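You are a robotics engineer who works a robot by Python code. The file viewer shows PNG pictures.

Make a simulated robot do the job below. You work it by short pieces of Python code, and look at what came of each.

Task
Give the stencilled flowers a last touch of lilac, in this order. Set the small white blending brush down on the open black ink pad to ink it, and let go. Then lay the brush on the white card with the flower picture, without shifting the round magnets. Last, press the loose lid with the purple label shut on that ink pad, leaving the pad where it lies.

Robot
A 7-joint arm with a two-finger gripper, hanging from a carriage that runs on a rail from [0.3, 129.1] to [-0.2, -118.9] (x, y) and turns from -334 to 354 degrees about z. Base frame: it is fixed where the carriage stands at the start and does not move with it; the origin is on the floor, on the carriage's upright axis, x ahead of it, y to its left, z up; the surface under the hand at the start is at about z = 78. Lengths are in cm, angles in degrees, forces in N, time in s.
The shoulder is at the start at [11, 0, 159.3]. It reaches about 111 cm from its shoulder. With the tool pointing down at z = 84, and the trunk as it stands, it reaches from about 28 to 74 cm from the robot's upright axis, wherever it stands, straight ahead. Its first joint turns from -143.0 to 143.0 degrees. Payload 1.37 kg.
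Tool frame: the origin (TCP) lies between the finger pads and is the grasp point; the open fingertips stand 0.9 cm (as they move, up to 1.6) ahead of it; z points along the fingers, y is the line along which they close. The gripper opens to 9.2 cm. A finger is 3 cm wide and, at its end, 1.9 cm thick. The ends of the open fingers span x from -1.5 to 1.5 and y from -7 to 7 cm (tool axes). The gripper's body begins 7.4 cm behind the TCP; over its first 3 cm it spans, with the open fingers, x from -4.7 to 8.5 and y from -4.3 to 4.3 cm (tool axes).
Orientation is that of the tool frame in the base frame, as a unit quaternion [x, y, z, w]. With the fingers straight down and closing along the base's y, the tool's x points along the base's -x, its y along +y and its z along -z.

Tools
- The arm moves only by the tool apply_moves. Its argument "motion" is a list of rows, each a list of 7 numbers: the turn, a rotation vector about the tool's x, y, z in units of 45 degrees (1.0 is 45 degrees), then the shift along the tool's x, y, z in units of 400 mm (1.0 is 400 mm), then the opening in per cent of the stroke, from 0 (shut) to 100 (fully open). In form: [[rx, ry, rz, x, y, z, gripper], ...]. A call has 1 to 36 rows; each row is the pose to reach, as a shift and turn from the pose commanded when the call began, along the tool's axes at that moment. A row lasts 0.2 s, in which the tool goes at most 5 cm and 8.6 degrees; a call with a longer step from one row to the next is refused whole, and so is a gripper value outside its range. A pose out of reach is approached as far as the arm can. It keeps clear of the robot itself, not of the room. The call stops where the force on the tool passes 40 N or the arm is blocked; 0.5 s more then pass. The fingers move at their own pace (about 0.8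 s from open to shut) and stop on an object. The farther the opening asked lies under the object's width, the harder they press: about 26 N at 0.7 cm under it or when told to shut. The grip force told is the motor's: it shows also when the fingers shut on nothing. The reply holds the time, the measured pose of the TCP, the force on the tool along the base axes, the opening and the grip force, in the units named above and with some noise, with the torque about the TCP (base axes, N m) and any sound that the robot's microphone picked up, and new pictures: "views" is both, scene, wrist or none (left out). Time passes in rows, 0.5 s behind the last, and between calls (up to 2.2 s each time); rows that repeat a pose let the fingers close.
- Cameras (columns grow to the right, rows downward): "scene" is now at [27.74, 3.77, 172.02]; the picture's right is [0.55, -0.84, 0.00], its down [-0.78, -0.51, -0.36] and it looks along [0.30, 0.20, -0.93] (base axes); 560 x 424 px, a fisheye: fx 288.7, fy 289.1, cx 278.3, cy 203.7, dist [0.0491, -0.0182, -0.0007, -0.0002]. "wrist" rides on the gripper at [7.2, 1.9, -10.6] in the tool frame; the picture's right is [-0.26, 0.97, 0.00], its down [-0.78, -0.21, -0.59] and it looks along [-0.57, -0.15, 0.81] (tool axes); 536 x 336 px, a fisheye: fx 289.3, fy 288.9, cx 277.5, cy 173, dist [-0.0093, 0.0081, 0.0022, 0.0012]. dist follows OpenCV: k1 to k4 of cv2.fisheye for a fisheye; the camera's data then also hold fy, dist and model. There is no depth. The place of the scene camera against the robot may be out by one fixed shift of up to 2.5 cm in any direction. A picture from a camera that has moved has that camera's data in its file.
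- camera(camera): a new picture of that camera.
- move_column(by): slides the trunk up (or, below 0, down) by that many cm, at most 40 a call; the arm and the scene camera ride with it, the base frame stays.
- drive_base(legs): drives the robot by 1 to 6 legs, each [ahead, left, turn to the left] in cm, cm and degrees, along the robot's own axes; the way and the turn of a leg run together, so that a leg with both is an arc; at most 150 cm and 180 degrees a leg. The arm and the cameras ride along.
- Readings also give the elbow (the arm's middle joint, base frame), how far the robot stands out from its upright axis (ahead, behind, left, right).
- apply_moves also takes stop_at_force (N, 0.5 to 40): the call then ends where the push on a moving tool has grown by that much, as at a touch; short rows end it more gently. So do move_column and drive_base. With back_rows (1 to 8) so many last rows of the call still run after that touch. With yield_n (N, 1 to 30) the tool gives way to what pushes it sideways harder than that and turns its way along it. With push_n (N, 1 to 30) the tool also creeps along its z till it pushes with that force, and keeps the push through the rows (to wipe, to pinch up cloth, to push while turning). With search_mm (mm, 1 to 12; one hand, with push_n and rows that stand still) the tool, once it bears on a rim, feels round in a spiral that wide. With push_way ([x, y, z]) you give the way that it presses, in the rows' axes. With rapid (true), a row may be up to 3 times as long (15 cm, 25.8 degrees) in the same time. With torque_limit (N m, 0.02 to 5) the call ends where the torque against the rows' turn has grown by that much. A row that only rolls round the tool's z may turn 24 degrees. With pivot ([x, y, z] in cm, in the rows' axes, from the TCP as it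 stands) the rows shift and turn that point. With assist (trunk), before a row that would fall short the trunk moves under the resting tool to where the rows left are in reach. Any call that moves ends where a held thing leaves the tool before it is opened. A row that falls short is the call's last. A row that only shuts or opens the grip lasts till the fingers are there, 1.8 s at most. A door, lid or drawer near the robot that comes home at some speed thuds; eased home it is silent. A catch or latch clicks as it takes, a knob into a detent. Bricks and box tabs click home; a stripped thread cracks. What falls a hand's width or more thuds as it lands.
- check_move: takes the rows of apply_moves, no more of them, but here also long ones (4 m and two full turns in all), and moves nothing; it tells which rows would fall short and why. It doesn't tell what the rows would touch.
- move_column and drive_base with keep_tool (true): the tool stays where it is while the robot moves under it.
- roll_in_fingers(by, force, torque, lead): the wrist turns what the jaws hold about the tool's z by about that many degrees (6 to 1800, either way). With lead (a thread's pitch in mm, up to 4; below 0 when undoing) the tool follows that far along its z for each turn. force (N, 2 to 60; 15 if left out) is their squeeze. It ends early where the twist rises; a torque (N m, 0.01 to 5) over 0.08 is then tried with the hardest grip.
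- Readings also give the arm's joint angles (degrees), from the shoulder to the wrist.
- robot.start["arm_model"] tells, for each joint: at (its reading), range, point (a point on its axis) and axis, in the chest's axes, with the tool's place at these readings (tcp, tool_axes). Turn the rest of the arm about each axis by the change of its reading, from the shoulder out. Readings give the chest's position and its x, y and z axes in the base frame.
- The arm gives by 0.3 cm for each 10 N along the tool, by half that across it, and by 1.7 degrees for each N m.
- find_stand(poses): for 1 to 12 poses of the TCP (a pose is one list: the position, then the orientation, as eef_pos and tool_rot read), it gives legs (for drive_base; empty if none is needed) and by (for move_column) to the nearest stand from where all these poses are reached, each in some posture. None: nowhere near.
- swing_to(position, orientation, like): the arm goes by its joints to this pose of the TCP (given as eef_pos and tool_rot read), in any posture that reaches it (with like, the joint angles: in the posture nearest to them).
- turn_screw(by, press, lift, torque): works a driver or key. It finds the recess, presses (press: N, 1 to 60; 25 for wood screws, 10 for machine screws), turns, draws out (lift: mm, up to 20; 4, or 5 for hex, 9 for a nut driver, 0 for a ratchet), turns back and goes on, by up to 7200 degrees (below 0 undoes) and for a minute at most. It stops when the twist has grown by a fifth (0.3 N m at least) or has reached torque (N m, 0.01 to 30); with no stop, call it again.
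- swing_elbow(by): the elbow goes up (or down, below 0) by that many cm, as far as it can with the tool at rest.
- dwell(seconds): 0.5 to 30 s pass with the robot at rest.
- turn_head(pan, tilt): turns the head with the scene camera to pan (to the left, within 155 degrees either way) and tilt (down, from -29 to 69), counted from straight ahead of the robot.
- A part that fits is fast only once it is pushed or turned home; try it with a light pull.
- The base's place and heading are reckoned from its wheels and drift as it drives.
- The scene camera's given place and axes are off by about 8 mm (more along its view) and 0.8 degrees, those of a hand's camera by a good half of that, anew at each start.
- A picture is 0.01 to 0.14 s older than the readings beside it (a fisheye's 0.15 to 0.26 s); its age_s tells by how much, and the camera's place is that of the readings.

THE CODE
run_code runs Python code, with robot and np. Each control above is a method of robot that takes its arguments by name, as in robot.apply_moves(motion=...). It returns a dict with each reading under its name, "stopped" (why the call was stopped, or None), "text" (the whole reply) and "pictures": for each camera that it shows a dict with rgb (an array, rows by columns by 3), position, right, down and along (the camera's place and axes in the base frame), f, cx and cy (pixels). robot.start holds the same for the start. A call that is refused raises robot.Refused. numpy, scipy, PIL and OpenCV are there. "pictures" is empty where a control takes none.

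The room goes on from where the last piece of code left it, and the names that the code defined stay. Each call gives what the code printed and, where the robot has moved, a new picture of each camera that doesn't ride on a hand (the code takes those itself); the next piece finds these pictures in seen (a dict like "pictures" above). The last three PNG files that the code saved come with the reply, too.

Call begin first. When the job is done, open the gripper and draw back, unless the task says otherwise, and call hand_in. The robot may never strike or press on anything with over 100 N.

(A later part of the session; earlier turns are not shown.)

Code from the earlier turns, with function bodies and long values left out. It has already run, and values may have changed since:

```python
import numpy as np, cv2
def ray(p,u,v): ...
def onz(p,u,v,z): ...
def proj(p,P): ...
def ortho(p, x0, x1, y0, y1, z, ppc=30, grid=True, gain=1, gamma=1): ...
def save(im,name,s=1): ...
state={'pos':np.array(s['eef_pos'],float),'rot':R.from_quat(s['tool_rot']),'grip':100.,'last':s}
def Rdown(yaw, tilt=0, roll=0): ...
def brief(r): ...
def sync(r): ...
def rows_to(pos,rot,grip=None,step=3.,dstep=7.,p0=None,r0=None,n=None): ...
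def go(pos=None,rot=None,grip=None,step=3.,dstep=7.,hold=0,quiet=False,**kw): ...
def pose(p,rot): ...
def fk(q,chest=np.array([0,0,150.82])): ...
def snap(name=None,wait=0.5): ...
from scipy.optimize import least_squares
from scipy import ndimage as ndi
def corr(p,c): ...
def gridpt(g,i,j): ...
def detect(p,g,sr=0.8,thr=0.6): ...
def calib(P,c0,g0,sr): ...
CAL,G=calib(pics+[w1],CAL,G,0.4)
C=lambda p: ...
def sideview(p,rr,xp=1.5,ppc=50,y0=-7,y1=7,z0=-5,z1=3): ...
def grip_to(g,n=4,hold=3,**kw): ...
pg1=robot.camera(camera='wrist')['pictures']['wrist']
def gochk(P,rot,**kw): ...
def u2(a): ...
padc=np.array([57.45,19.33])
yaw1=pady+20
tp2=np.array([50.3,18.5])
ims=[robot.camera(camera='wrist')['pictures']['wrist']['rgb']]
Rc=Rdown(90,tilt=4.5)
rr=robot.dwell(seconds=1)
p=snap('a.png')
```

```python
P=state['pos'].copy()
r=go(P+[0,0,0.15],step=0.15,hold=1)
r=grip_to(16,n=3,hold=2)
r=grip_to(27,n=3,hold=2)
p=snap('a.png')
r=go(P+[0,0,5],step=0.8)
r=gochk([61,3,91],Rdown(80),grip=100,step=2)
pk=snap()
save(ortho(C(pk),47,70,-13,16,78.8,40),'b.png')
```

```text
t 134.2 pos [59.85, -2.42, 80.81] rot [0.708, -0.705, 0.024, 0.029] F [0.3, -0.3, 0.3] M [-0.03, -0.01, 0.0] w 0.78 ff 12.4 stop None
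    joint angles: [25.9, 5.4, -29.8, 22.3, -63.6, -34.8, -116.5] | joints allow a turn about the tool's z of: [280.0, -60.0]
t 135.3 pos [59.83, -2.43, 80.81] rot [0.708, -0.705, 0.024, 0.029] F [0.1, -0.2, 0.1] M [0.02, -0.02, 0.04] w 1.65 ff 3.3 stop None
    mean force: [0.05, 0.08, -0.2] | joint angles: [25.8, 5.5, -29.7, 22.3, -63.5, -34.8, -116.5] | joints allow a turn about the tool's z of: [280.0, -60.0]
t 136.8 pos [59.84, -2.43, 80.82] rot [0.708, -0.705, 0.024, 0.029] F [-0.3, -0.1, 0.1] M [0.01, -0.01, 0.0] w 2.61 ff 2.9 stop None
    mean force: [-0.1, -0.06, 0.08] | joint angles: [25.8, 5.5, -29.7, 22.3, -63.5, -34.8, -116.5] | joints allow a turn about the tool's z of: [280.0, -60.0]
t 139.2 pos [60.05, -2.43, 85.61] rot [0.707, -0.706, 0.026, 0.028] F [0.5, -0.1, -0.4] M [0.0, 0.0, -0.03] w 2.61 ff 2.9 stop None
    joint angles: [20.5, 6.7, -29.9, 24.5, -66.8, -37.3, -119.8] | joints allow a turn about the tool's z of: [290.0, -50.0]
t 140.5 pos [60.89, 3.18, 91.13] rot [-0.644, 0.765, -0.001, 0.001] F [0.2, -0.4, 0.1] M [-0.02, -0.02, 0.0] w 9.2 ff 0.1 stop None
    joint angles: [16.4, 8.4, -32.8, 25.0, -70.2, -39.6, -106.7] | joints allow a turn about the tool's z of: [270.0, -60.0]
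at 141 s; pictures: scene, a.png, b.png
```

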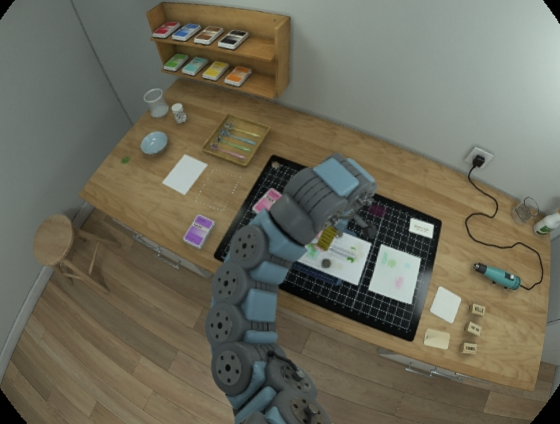

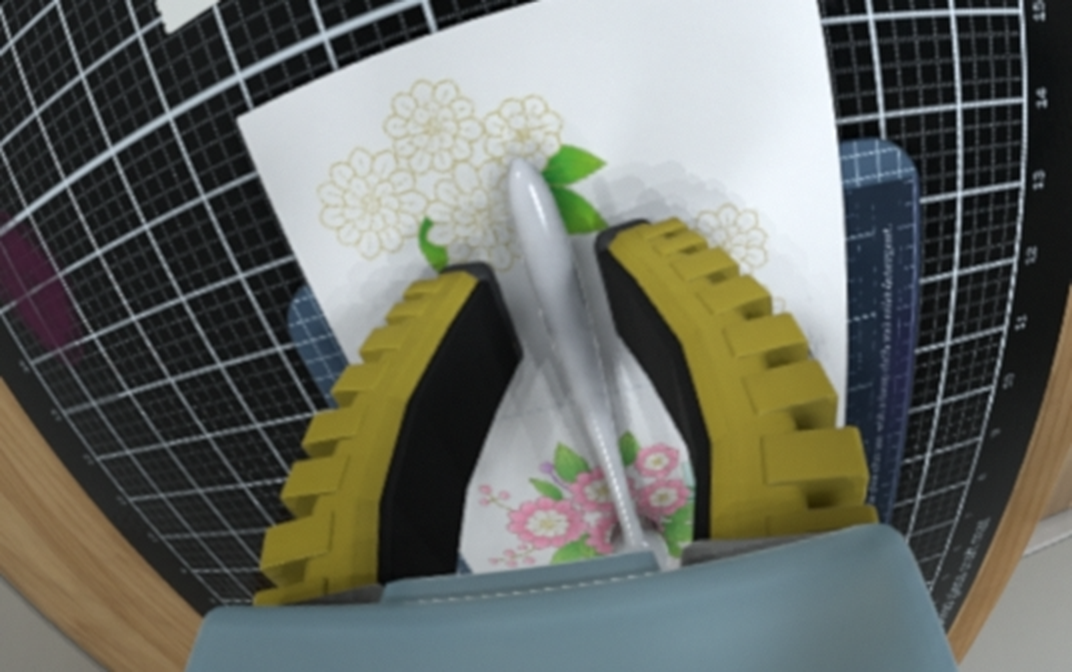

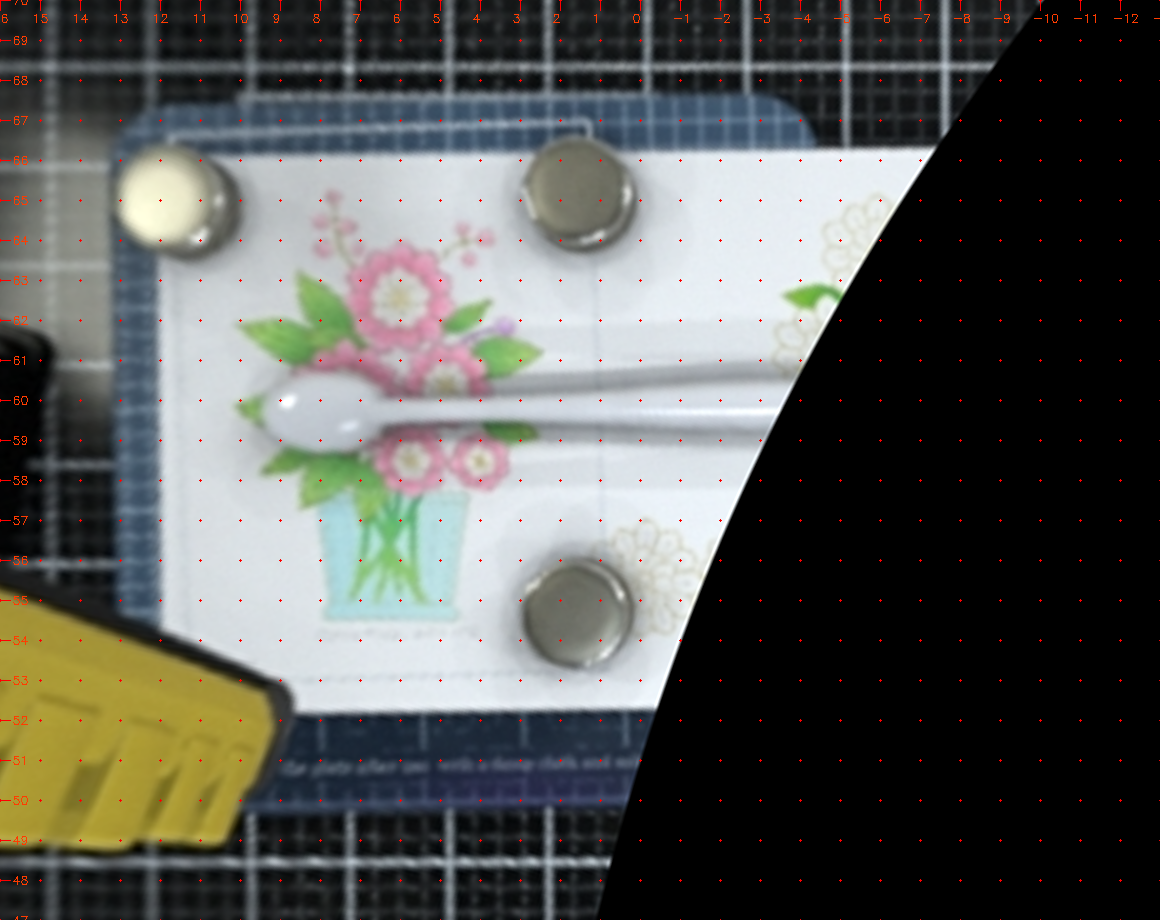

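```python
padpics=[]
for P,yaw in [([57.5,19.3,87],76),([56.5,19.3,87],150),([57.5,19.3,87],76-70),([58,19.3,86.5],-14),([57.5,19,87],-104)]:
    if gochk(P,Rdown(yaw),step=2.5,dstep=7.5): padpics.append(snap())
def orthoR(p,c,yaw,hu,hv,z,ppc=50,gamma=0.5,grid=True):
    U=hu-(np.arange(int(2*hu*ppc))+.5)/ppc; V=hv-(np.arange(int(2*hv*ppc))+.5)/ppc
    XY=np.array(c)[None,None,:]+U[:,None,None]*u2(yaw)+V[None,:,None]*u2(yaw+90)
    P=np.concatenate([XY,np.full(XY.shape[:2]+(1,),z)],-1)
    uv=proj(p,P).astype(np.float32)
    im=cv2.remap(p['rgb'],uv[...,0],uv[...,1],cv2.INTER_CUBIC)
    im=np.ascontiguousarray((255*(im/255.)**gamma).astype(np.uint8))
    if grid:
        for u in range(-int(hu),int(hu)+1):
            cv2.putText(im,str(u),(2,int((hu-u)*ppc)+4),0,0.4,(255,60,0),1)
            for v in range(-int(hv),int(hv)+1): cv2.circle(im,(int((hv-v)*ppc),int((hu-u)*ppc)),1,(255,0,0),-1)
        for v in range(-int(hv),int(hv)+1): cv2.putText(im,str(v),(int((hv-v)*ppc)-5,12),0,0.4,(255,60,0),1)
    return im
ims=[orthoR(C(q),padc,-14,6,5,79.8,50) for q in padpics]
ims+= [np.zeros_like(ims[0])]*(6-len(ims))
save(np.vstack([np.hstack(ims[:3]),np.hstack(ims[3:6])]),'a.png')
for q in padpics: d=q['position'][:2]-padc; print(round(d@u2(-14),1),round(d@u2(76),1),q['position'][2])
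```

```text
t 142.8 pos [57.4, 19.18, 86.94] rot [-0.615, 0.788, -0.002, 0.001] F [0.3, -0.4, -0.1] M [0.01, 0.01, 0.01] w 9.2 ff 0.0 stop None
    joint angles: [0.7, 7.2, -32.1, 23.6, -66.0, -37.8, -81.0] | joints allow a turn about the tool's z of: [250.0, -90.0]
t 145.7 pos [56.45, 19.43, 86.98] rot [0.967, -0.256, -0.001, 0.001] F [-0.4, 0.1, 0.2] M [-0.02, -0.01, 0.02] w 9.2 ff 0.1 stop None
    joint angles: [-2.7, 7.1, -30.8, 24.7, -65.0, -38.4, -156.0] | joints allow a turn about the tool's z of: [320.0, -10.0]
t 150.6 pos [57.49, 19.41, 86.94] rot [-0.051, 0.999, 0.0, 0.001] F [-0.3, 0.7, -0.6] M [0.01, 0.02, 0.02] w 9.2 ff 0.1 stop None
    joint angles: [0.7, 7.3, -31.9, 23.5, -65.4, -37.8, -10.6] | joints allow a turn about the tool's z of: [180.0, -160.0]
t 152.0 pos [57.91, 19.51, 86.44] rot [0.122, 0.992, 0.0, -0.001] F [-0.6, 0.5, -0.1] M [0.01, -0.01, 0.0] w 9.2 ff 0.1 stop None
    joint angles: [0.2, 7.6, -30.5, 23.4, -62.5, -38.2, 10.4] | joints allow a turn about the tool's z of: [160.0, -180.0]
t 155.5 pos [57.45, 18.96, 86.94] rot [0.787, 0.616, -0.001, 0.001] F [-0.5, 0.4, -0.8] M [-0.01, -0.03, 0.03] w 9.2 ff 0.1 stop None
    joint angles: [0.8, 7.2, -31.8, 23.6, -65.3, -37.8, 98.9] | joints allow a turn about the tool's z of: [70.0, -270.0]
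-1.9 -7.2 97.42
5.3 -4.0 97.43
-7.4 -0.6 97.46
-6.9 2.2 96.96
2.0 7.0 97.53
at 156 s; pictures: scene, a.png
```

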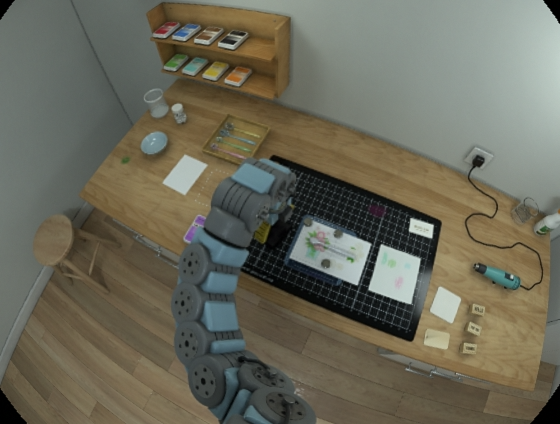

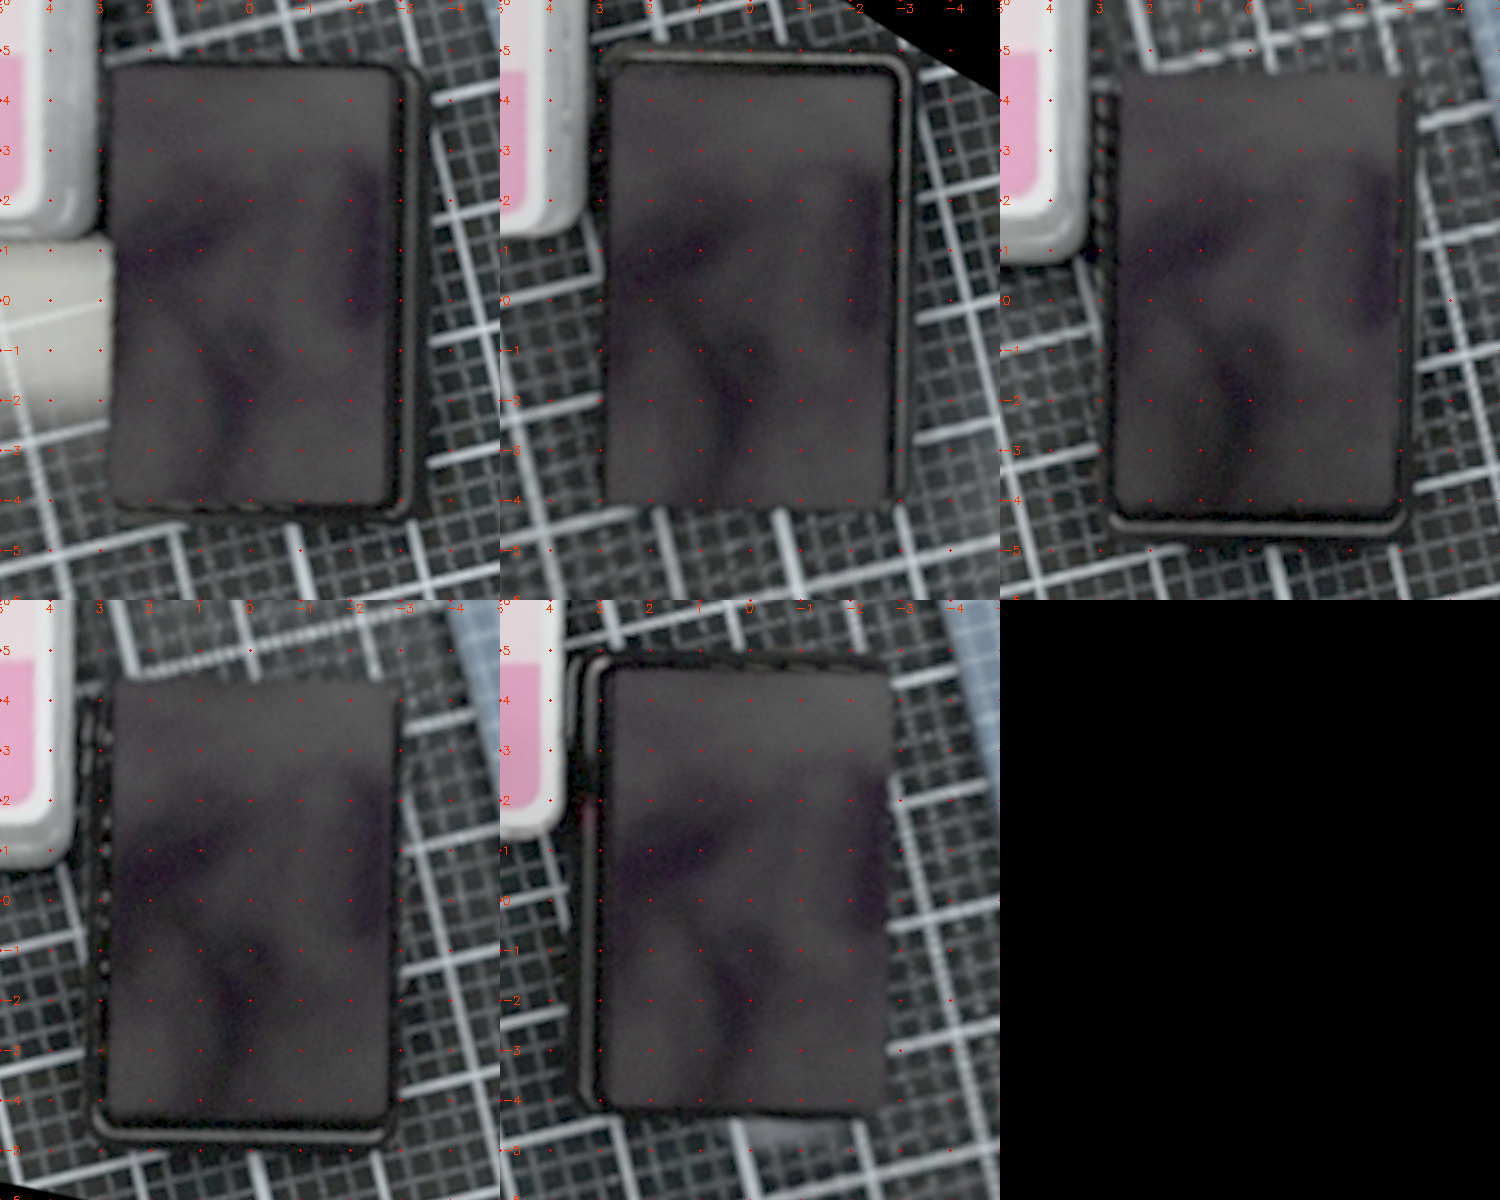

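```python
def refine(p,verbose=True,thr=0.6):
    q=C(p)
    for it,sr in enumerate((0.6,0.3)):
        D=detect(q,G,sr,thr)
        if len(D)<5:
            print('few',len(D)); return q
        W=gridpt(G,D[:,0],D[:,1]); q0=C(p)
        def res(e): return np.r_[((proj(corr(q0,e),W)-D[:,2:])/0.3).ravel(), e/np.array([.2,.2,.2,.25,.25,.25])]
        sol=least_squares(res,np.zeros(6),loss='cauchy')
        q=corr(q0,sol.x)
    if verbose: print('n',len(D),'dpos',(q['position']-q0['position']).round(2),'drot',sol.x[3:].round(2),'med px',(0.3*np.median(np.abs(sol.fun[:-6]))).round(2))
    return q
padR=[refine(q) for q in padpics]
ims=[orthoR(q,padc,-14.5,6,5,79.8,50) for q in padR]
ims+= [np.zeros_like(ims[0])]*(6-len(ims))
save(np.vstack([np.hstack(ims[:3]),np.hstack(ims[3:6])]),'a.png')
```

```text
n 57 dpos [-0.19  0.    0.07] drot [0.01 0.01 0.01] med px 0.07
n 32 dpos [-0.08 -0.06  0.09] drot [ 0.01  0.02 -0.05] med px 0.04
n 48 dpos [-0.03  0.12  0.03] drot [ 0.07 -0.02  0.07] med px 0.1
n 52 dpos [ 0.08 -0.08  0.  ] drot [0.04 0.05 0.02] med px 0.06
n 63 dpos [-0.12 -0.09 -0.05] drot [ 0.01 -0.03 -0.01] med px 0.06
at 156 s; pictures: a.png
```

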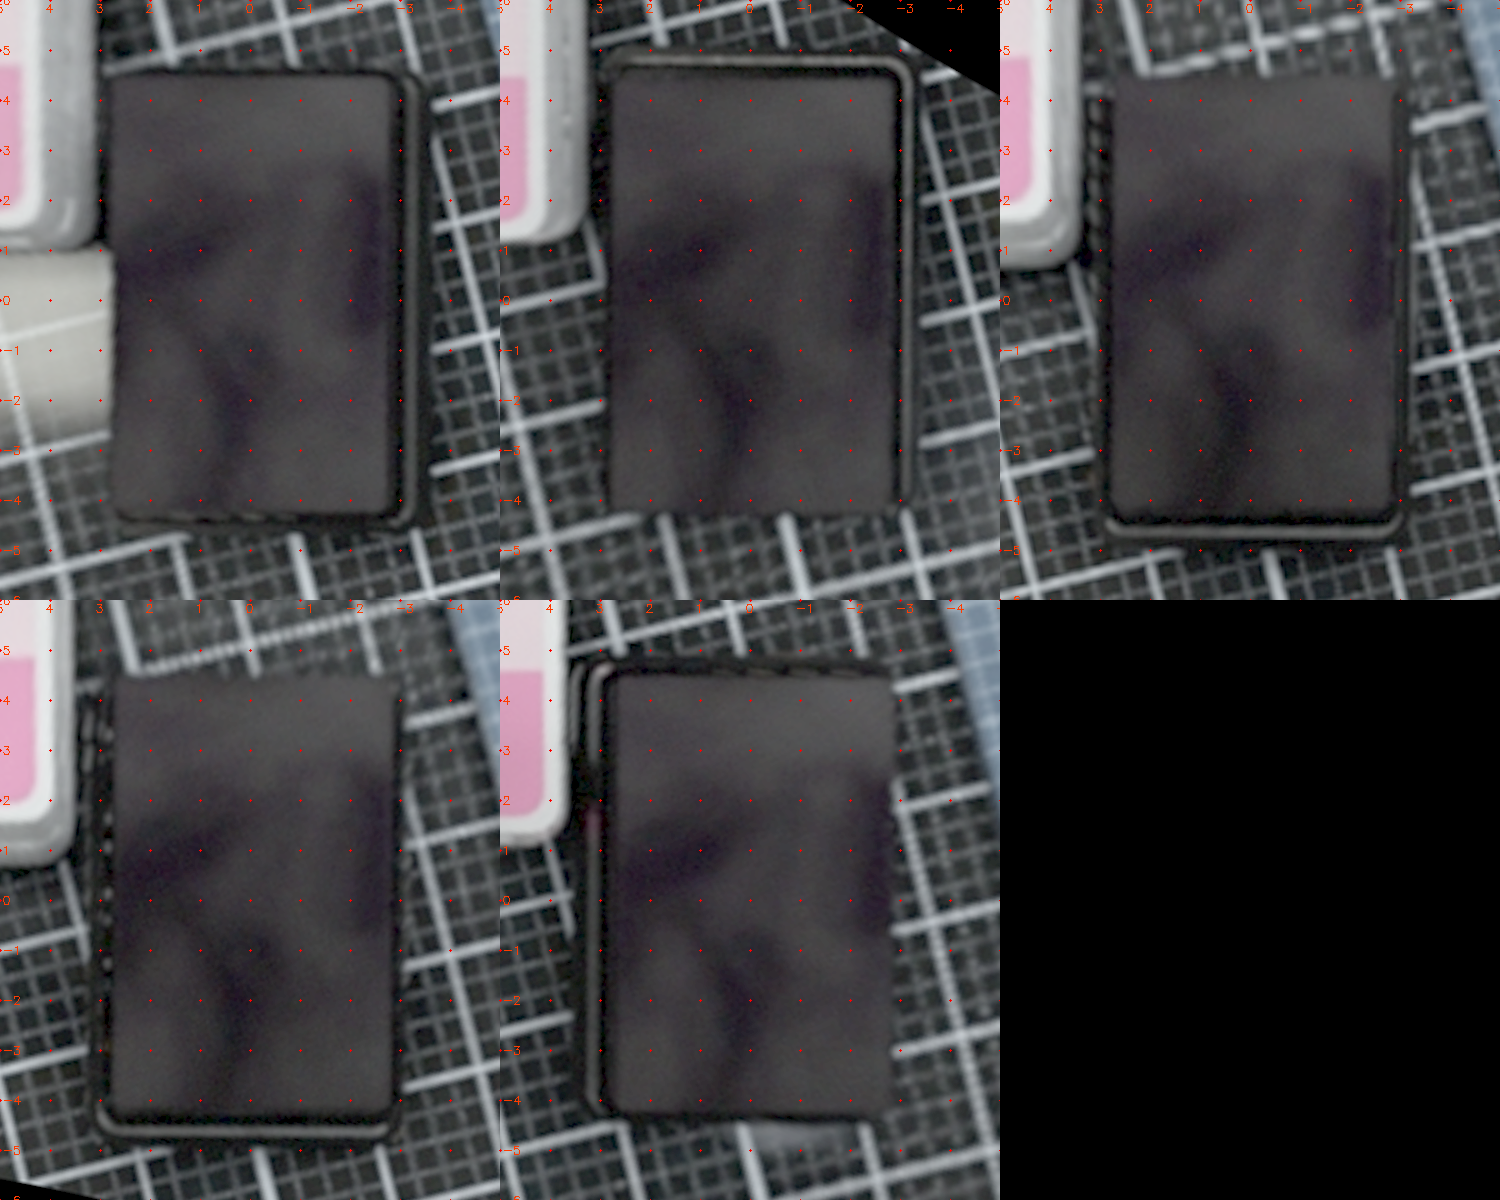

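```python
def edge_pts(q,c,yaw,hu,hv,z,side,sign=-1,sr=0.35,chan=None,nseg=5,frac=0.8):
    # side: (axis,+-1); returns pixel points of the strongest edge (sign -1: darker outward)
    ax,sg=side; n=u2(yaw+90*ax)*sg; t=u2(yaw+90*(1-ax)); h=(hu,hv)[ax]; L=(hv,hu)[ax]*frac
    img=q['rgb'].astype(np.float32); img=img.mean(2) if chan is None else chan(img)
    out=[]; S=np.arange(-sr,sr+1e-6,0.01)
    for a in np.linspace(-L,L,nseg+1)[:-1]+L/nseg:
        T=a+np.linspace(-L/nseg,L/nseg,15)
        XY=np.array(c)+(h+S)[:,None,None]*n+T[None,:,None]*t
        uv=proj(q,np.concatenate([XY,np.full(XY.shape[:2]+(1,),z)],-1)).astype(np.float32)
        if uv[...,1].min()<2 or uv[...,1].max()>333 or uv[...,0].min()<2 or uv[...,0].max()>533: continue
        pr=cv2.remap(img,uv[...,0],uv[...,1],cv2.INTER_CUBIC).mean(1)
        g=ndi.gaussian_filter1d(pr,3,order=1,mode='nearest')*sign
        k=g.argmax(); out.append((a,S[k],g[k],*uv[k,7]))
    return np.array(out)
pc2=padc+0.12*u2(-14.5)-0.04*u2(75.5); py2=-14.9
for k,q in enumerate(padR):
    print(k)
    for side in ((0,1),(0,-1),(1,1),(1,-1)):
        e=edge_pts(q,pc2,py2,4.375,2.76,79.8,side,sr=0.2)
        print('  ',side,e[:,1].round(2),e[:,2].round(2))
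```

```text
0
   (0, 1) [-0.02 -0.03 -0.04 -0.04 -0.03] [1.64 1.39 1.06 0.96 0.98]
   (0, -1) [-0.03 -0.04  0.12  0.13  0.11] [1.26 0.92 0.63 0.82 0.83]
   (1, 1) [-0.14 -0.16 -0.17  0.07  0.06] [0.23 0.29 0.19 0.33 0.9 ]
   (1, -1) [-0.06 -0.06  0.12  0.12 -0.05] [1.14 0.88 0.39 0.46 1.09]
1
   (0, 1) [-0.07 -0.08 -0.09 -0.08  0.09] [1.61 1.31 0.93 0.52 0.63]
   (0, -1) [-0.04 -0.09 -0.03 -0.04 -0.09] [0.56 0.26 0.22 0.09 0.3 ]
   (1, 1) [0.01 0.02 0.02 0.03 0.03] [0.7  0.37 0.38 0.76 1.03]
   (1, -1) [0.04 0.05 0.08 0.06 0.04] [0.97 0.67 0.59 0.76 1.24]
2
   (0, 1) [ 0.   -0.08 -0.19 -0.11  0.17] [0.4  0.16 0.09 0.21 1.79]
   (0, -1) [-0.12 -0.08  0.06  0.05  0.05] [0.59 0.44 0.4  0.35 0.37]
   (1, 1) [0.01 0.   0.02 0.01 0.01] [0.78 0.61 0.52 0.84 1.09]
   (1, -1) [ 0.1   0.1  -0.02  0.01  0.  ] [0.62 0.7  0.19 0.41 0.81]
3
   (0, 1) [-0.02 -0.11  0.2  -0.17  0.2 ] [0.62 0.14 0.07 0.09 0.13]
   (0, -1) [-0.12 -0.09  0.04  0.04 -0.1 ] [0.57 0.57 0.61 0.38 0.6 ]
   (1, 1) [-0.01 -0.03  0.17 -0.04 -0.02] [0.99 0.33 0.21 0.57 0.79]
   (1, -1) [0.03 0.02 0.02 0.02 0.03] [1.06 0.76 0.47 0.54 1.09]
4
   (0, 1) [-0.07 -0.06 -0.07 -0.06 -0.04] [1.22 1.   0.8  0.89 1.24]
   (0, -1) [-0.01 -0.01 -0.04 -0.02 -0.02] [0.83 0.87 0.47 0.39 0.79]
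   (1, 1) [-0.11  0.11  0.11 -0.08 -0.07] [0.52 0.33 0.39 0.65 0.92]
   (1, -1) [-0.04 -0.12 -0.2  -0.2   0.17] [ 0.18 -0.   -0.03 -0.04  0.33]
at 156 s; pictures: none, as the robot has not moved
```

```python
lidpics=[]
r=gochk([54,28,88],Rdown(-60),step=2.5)
for P,yaw in [([48.5,40,87],-70),([48.5,40.5,87],0),([48,41,87],80)]:
    if gochk(P,Rdown(yaw),step=2.5,dstep=7.5): lidpics.append(snap())
lidc=np.array([48,41.])
if lidpics:
    ims=[orthoR(C(q),lidc,0,7,5,79.3,50,gamma=1) for q in lidpics]
    save(np.hstack(ims),'a.png')
    save(np.vstack([q['rgb'] for q in lidpics]),'b.png',1.5)
```

```text
t 157.8 pos [53.91, 28.05, 87.95] rot [0.498, 0.867, 0.0, 0.004] F [-0.5, 0.2, -0.5] M [0.01, 0.01, 0.0] w 9.2 ff 0.1 stop None
    joint angles: [-8.1, 8.1, -34.2, 23.0, -69.6, -38.2, 65.8] | joints allow a turn about the tool's z of: [100.0, -240.0]
t 159.5 pos [48.43, 40.04, 86.87] rot [0.571, 0.821, -0.002, 0.004] F [0.3, -0.7, -0.8] M [0.02, 0.02, -0.04] w 9.2 ff 0.1 stop None
    joint angles: [-11.6, 9.2, -35.4, 18.3, -64.1, -37.0, 98.1] | joints allow a turn about the tool's z of: [70.0, -270.0]
t 162.3 pos [48.48, 40.59, 86.9] rot [0.0, 1.0, -0.002, 0.0] F [-0.8, 0.7, -1.0] M [0.03, -0.03, 0.0] w 9.2 ff 0.1 stop None
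    joint angles: [-8.2, 9.2, -36.6, 17.0, -64.6, -36.5, 30.5] | joints allow a turn about the tool's z of: [140.0, -200.0]
t 165.5 pos [48.14, 41.15, 86.95] rot [-0.644, 0.765, -0.001, 0.001] F [0.0, -1.3, -1.3] M [-0.01, 0.0, 0.02] w 9.2 ff 0.0 stop None
    joint angles: [-9.1, 9.1, -36.7, 17.1, -64.5, -36.5, -49.3] | joints allow a turn about the tool's z of: [220.0, -120.0]
at 166 s; pictures: scene, a.png, b.png
```

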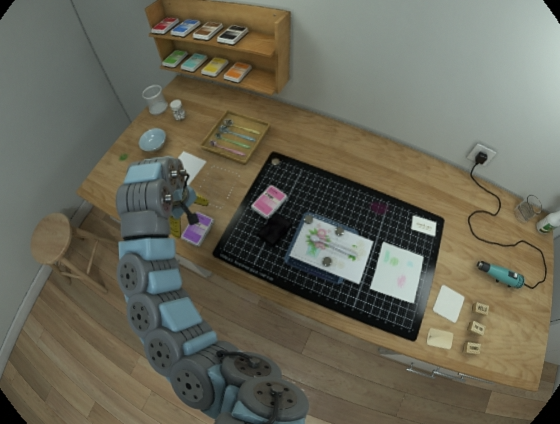

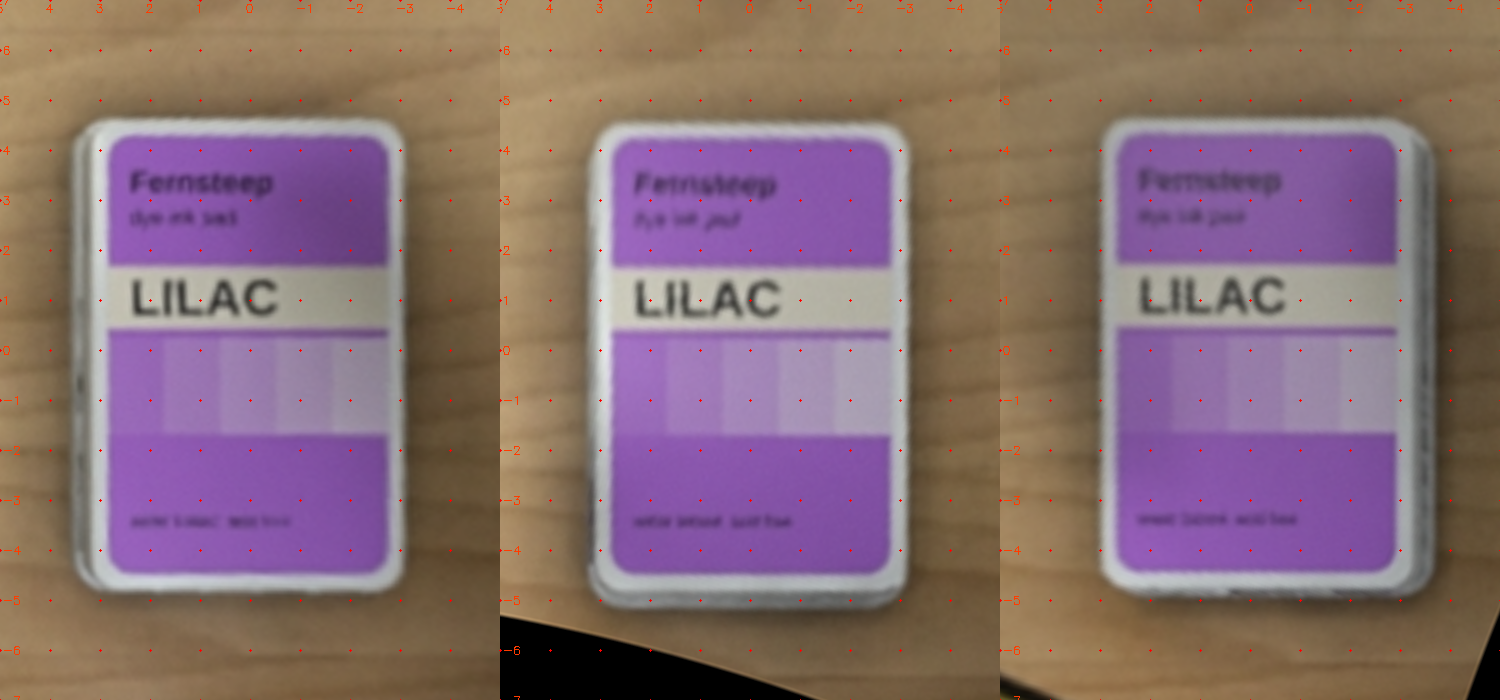

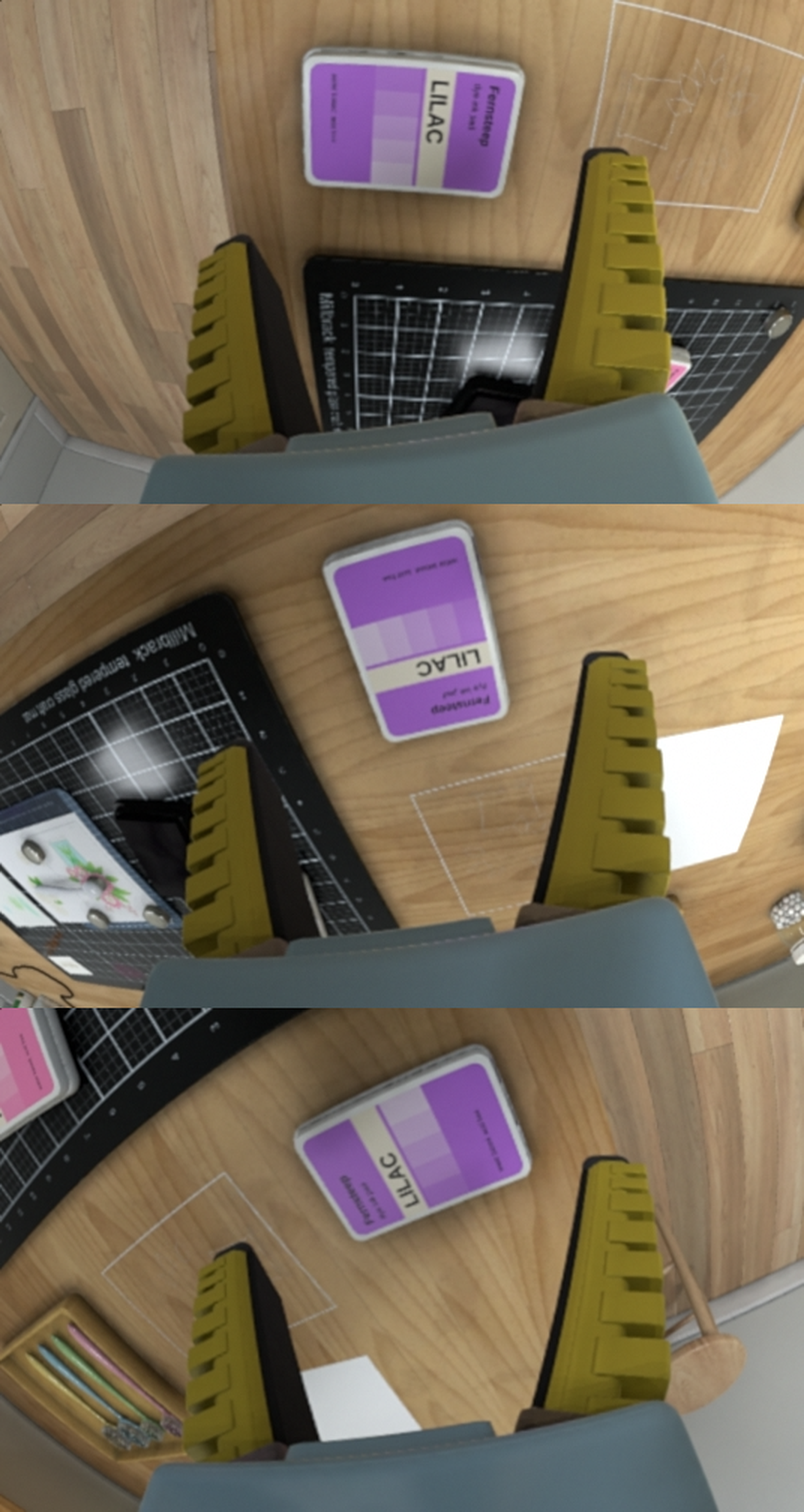

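```python
lidc=np.array([47.88,40.97]); lyaw=-0.3
lg=lidc-1.2*u2(lyaw)
r=gochk([lg[0],lg[1],86],Rdown(lyaw),step=2,dstep=7.5)
r=gochk([lg[0],lg[1],82],Rdown(lyaw),grip=80,step=1,hold=2)
p=snap('a.png'); print(p['position'])
CT=np.array([7.2,1.95,-10.55])
def camtcp(p):
    B=np.stack([p['right'],p['down'],p['along']],1)
    return B
save(orthoR(C(p),lidc,lyaw,7,6,79.08,50,gamma=1),'b.png')
print(robot.check_move(motion=rows_to([lg[0],lg[1],79],Rdown(lyaw)))['text'])
```

```text
t 168.6 pos [46.71, 40.94, 85.92] rot [0.004, 1.0, 0.0, 0.0] F [0.1, 0.2, 0.3] M [0.02, 0.01, 0.03] w 9.2 ff 0.1 stop None
    joint angles: [-17.8, 9.1, -32.6, 19.6, -60.5, -37.4, 29.4] | joints allow a turn about the tool's z of: [140.0, -200.0]
t 169.9 pos [46.65, 41.04, 81.77] rot [0.004, 1.0, 0.0, 0.0] F [-0.8, 0.7, 0.2] M [0.01, 0.01, -0.03] w 7.42 ff 1.0 stop None
    mean force: [0.05, 0.02, -0.42] | joint angles: [-15.7, 8.3, -31.4, 18.3, -57.2, -35.5, 31.6] | joints allow a turn about the tool's z of: [140.0, -200.0]
[39.28 43.07 92.28]
every row is in reach
at 170 s; pictures: scene, a.png, b.png
```

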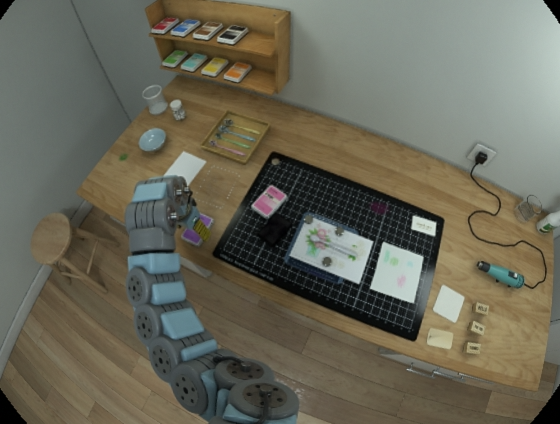

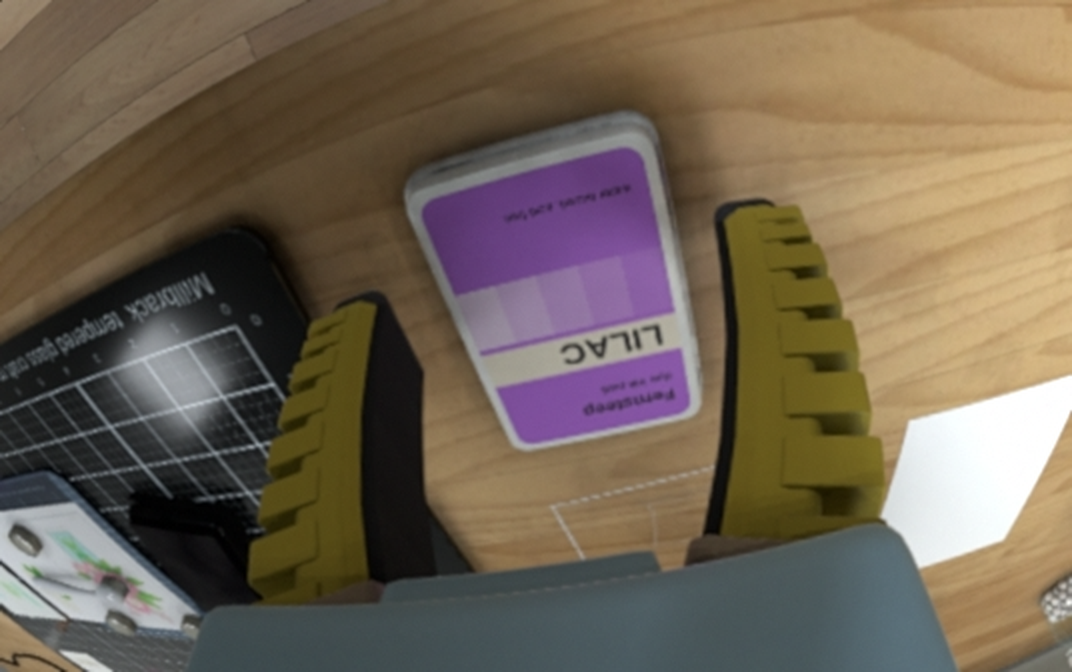

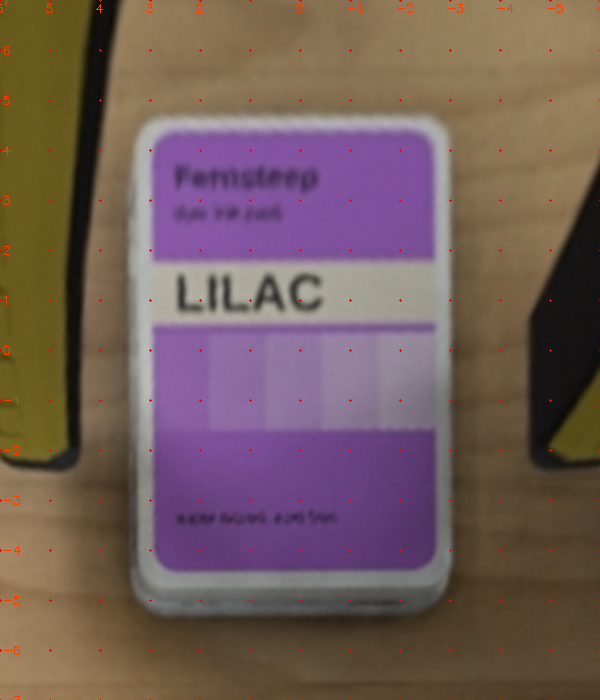

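```python
r=go([lg[0],lg[1],80.3],Rdown(lyaw),grip=76,step=0.5,hold=1)
r=go([lg[0],lg[1],78.9],Rdown(lyaw),step=0.08,stop_at_force=3)
p=snap('a.png'); print(p['position'],p['eef'])
```

```text
t 171.6 pos [46.64, 41.01, 80.27] rot [0.004, 1.0, 0.0, 0.0] F [0.5, -0.4, -1.1] M [-0.01, 0.01, -0.01] w 7.0 ff 2.0 stop None
    joint angles: [-14.5, 8.2, -30.8, 17.6, -55.5, -34.8, 32.8] | joints allow a turn about the tool's z of: [140.0, -200.0]
t 174.6 pos [46.62, 40.94, 79.54] rot [0.004, 1.0, 0.0, 0.0] F [-0.3, 0.1, -0.3] M [-0.02, 0.02, -0.04] w 7.0 ff 1.1 stop stopped in row 12: the force on the tool changed by as much as was asked; the commanded pose now lies on the row's line, as far along as the tool got
    joint angles: [-14.1, 8.2, -30.5, 17.2, -54.8, -34.4, 33.3] | joints allow a turn about the tool's z of: [130.0, -200.0] | stopped in row 12: the force on the tool changed by as much as was asked; the commanded pose now lies on the row's line, as far along as the tool got
[39.45 43.03 90.07] [46.62 40.94 79.54]
at 175 s; pictures: scene, a.png
```

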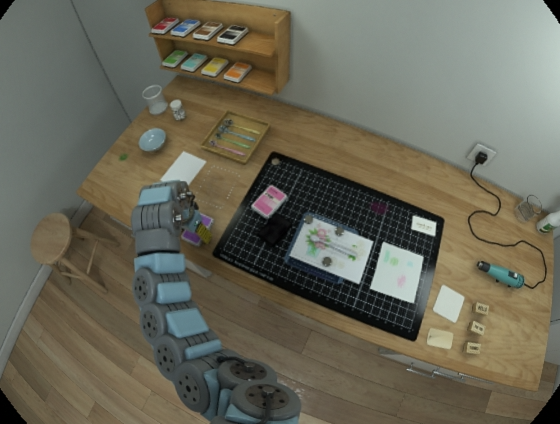

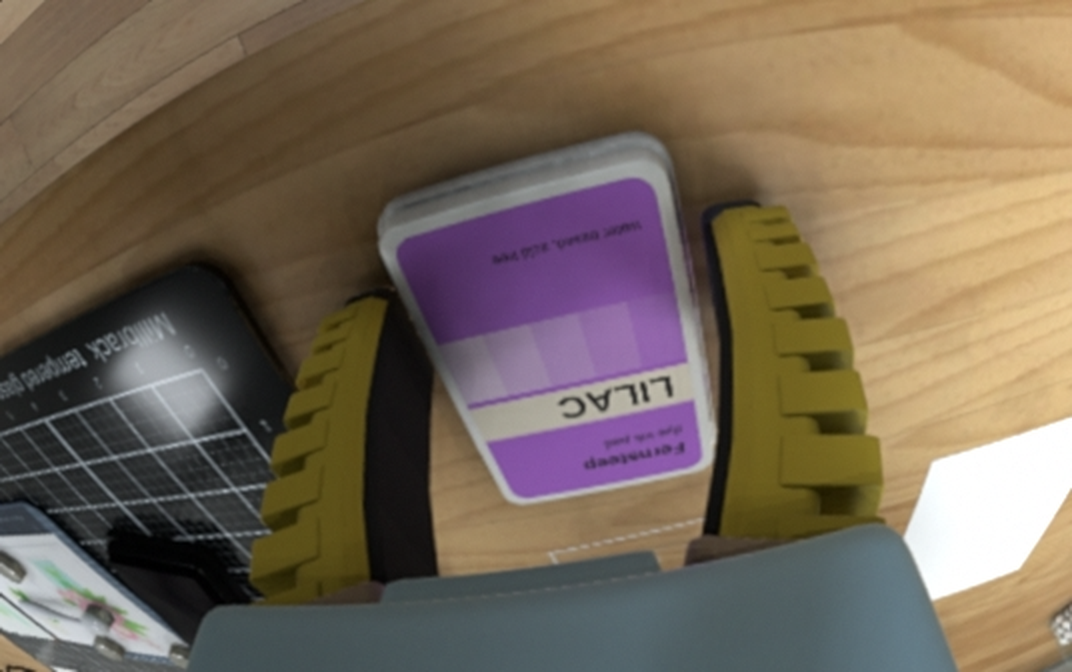

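```python
pl0=p
P=state['pos'].copy()
r=go(P+[0,0,0.12],step=0.12,hold=1)
r=grip_to(63,n=3,hold=3)
pl1=snap('a.png'); print(pl1['position'])
```

```text
t 175.7 pos [46.63, 41.0, 79.61] rot [0.004, 1.0, 0.0, 0.0] F [0.0, -0.2, 0.4] M [0.0, 0.03, 0.0] w 7.0 ff 1.5 stop None
    joint angles: [-14.2, 8.2, -30.6, 17.3, -54.9, -34.4, 33.2] | joints allow a turn about the tool's z of: [130.0, -200.0]
t 177.7 pos [46.73, 41.03, 79.76] rot [0.004, 1.0, 0.001, 0.0] F [-1.2, -1.0, 3.2] M [0.01, 0.06, 0.02] w 6.28 ff 16.2 stop None
    mean force: [-0.5, -0.32, 1.69] | joint angles: [-14.3, 8.2, -30.6, 17.4, -55.0, -34.5, 33.1] | joints allow a turn about the tool's z of: [130.0, -200.0]
[39.47 43.13 90.28]
at 178 s; pictures: scene, a.png
```

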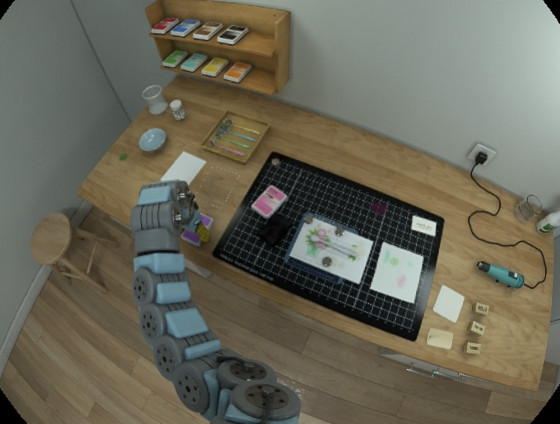

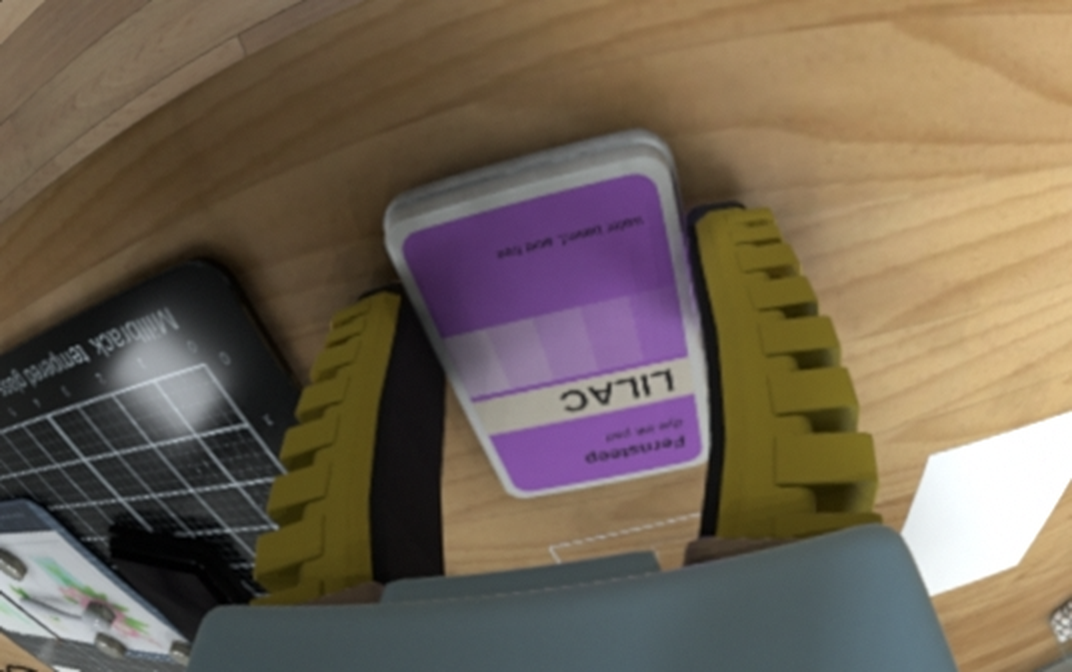

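```python
r=go(P+[0,0,2.5],step=0.4,hold=2)
pl2=snap('a.png')
save(np.hstack([q['rgb'][50:270,170:380] for q in (pl1,pl2)]),'b.png',3.3)
```

```text
t 179.9 pos [46.68, 41.04, 81.96] rot [0.004, 1.0, 0.0, 0.0] F [-0.2, -0.5, -0.2] M [0.01, 0.01, -0.01] w 6.21 ff 15.4 stop None
    mean force: [-0.14, -0.25, 0.12] | joint angles: [-16.0, 8.5, -31.2, 18.4, -56.7, -35.6, 31.7] | joints allow a turn about the tool's z of: [140.0, -200.0]
at 180 s; pictures: scene, a.png, b.png
```

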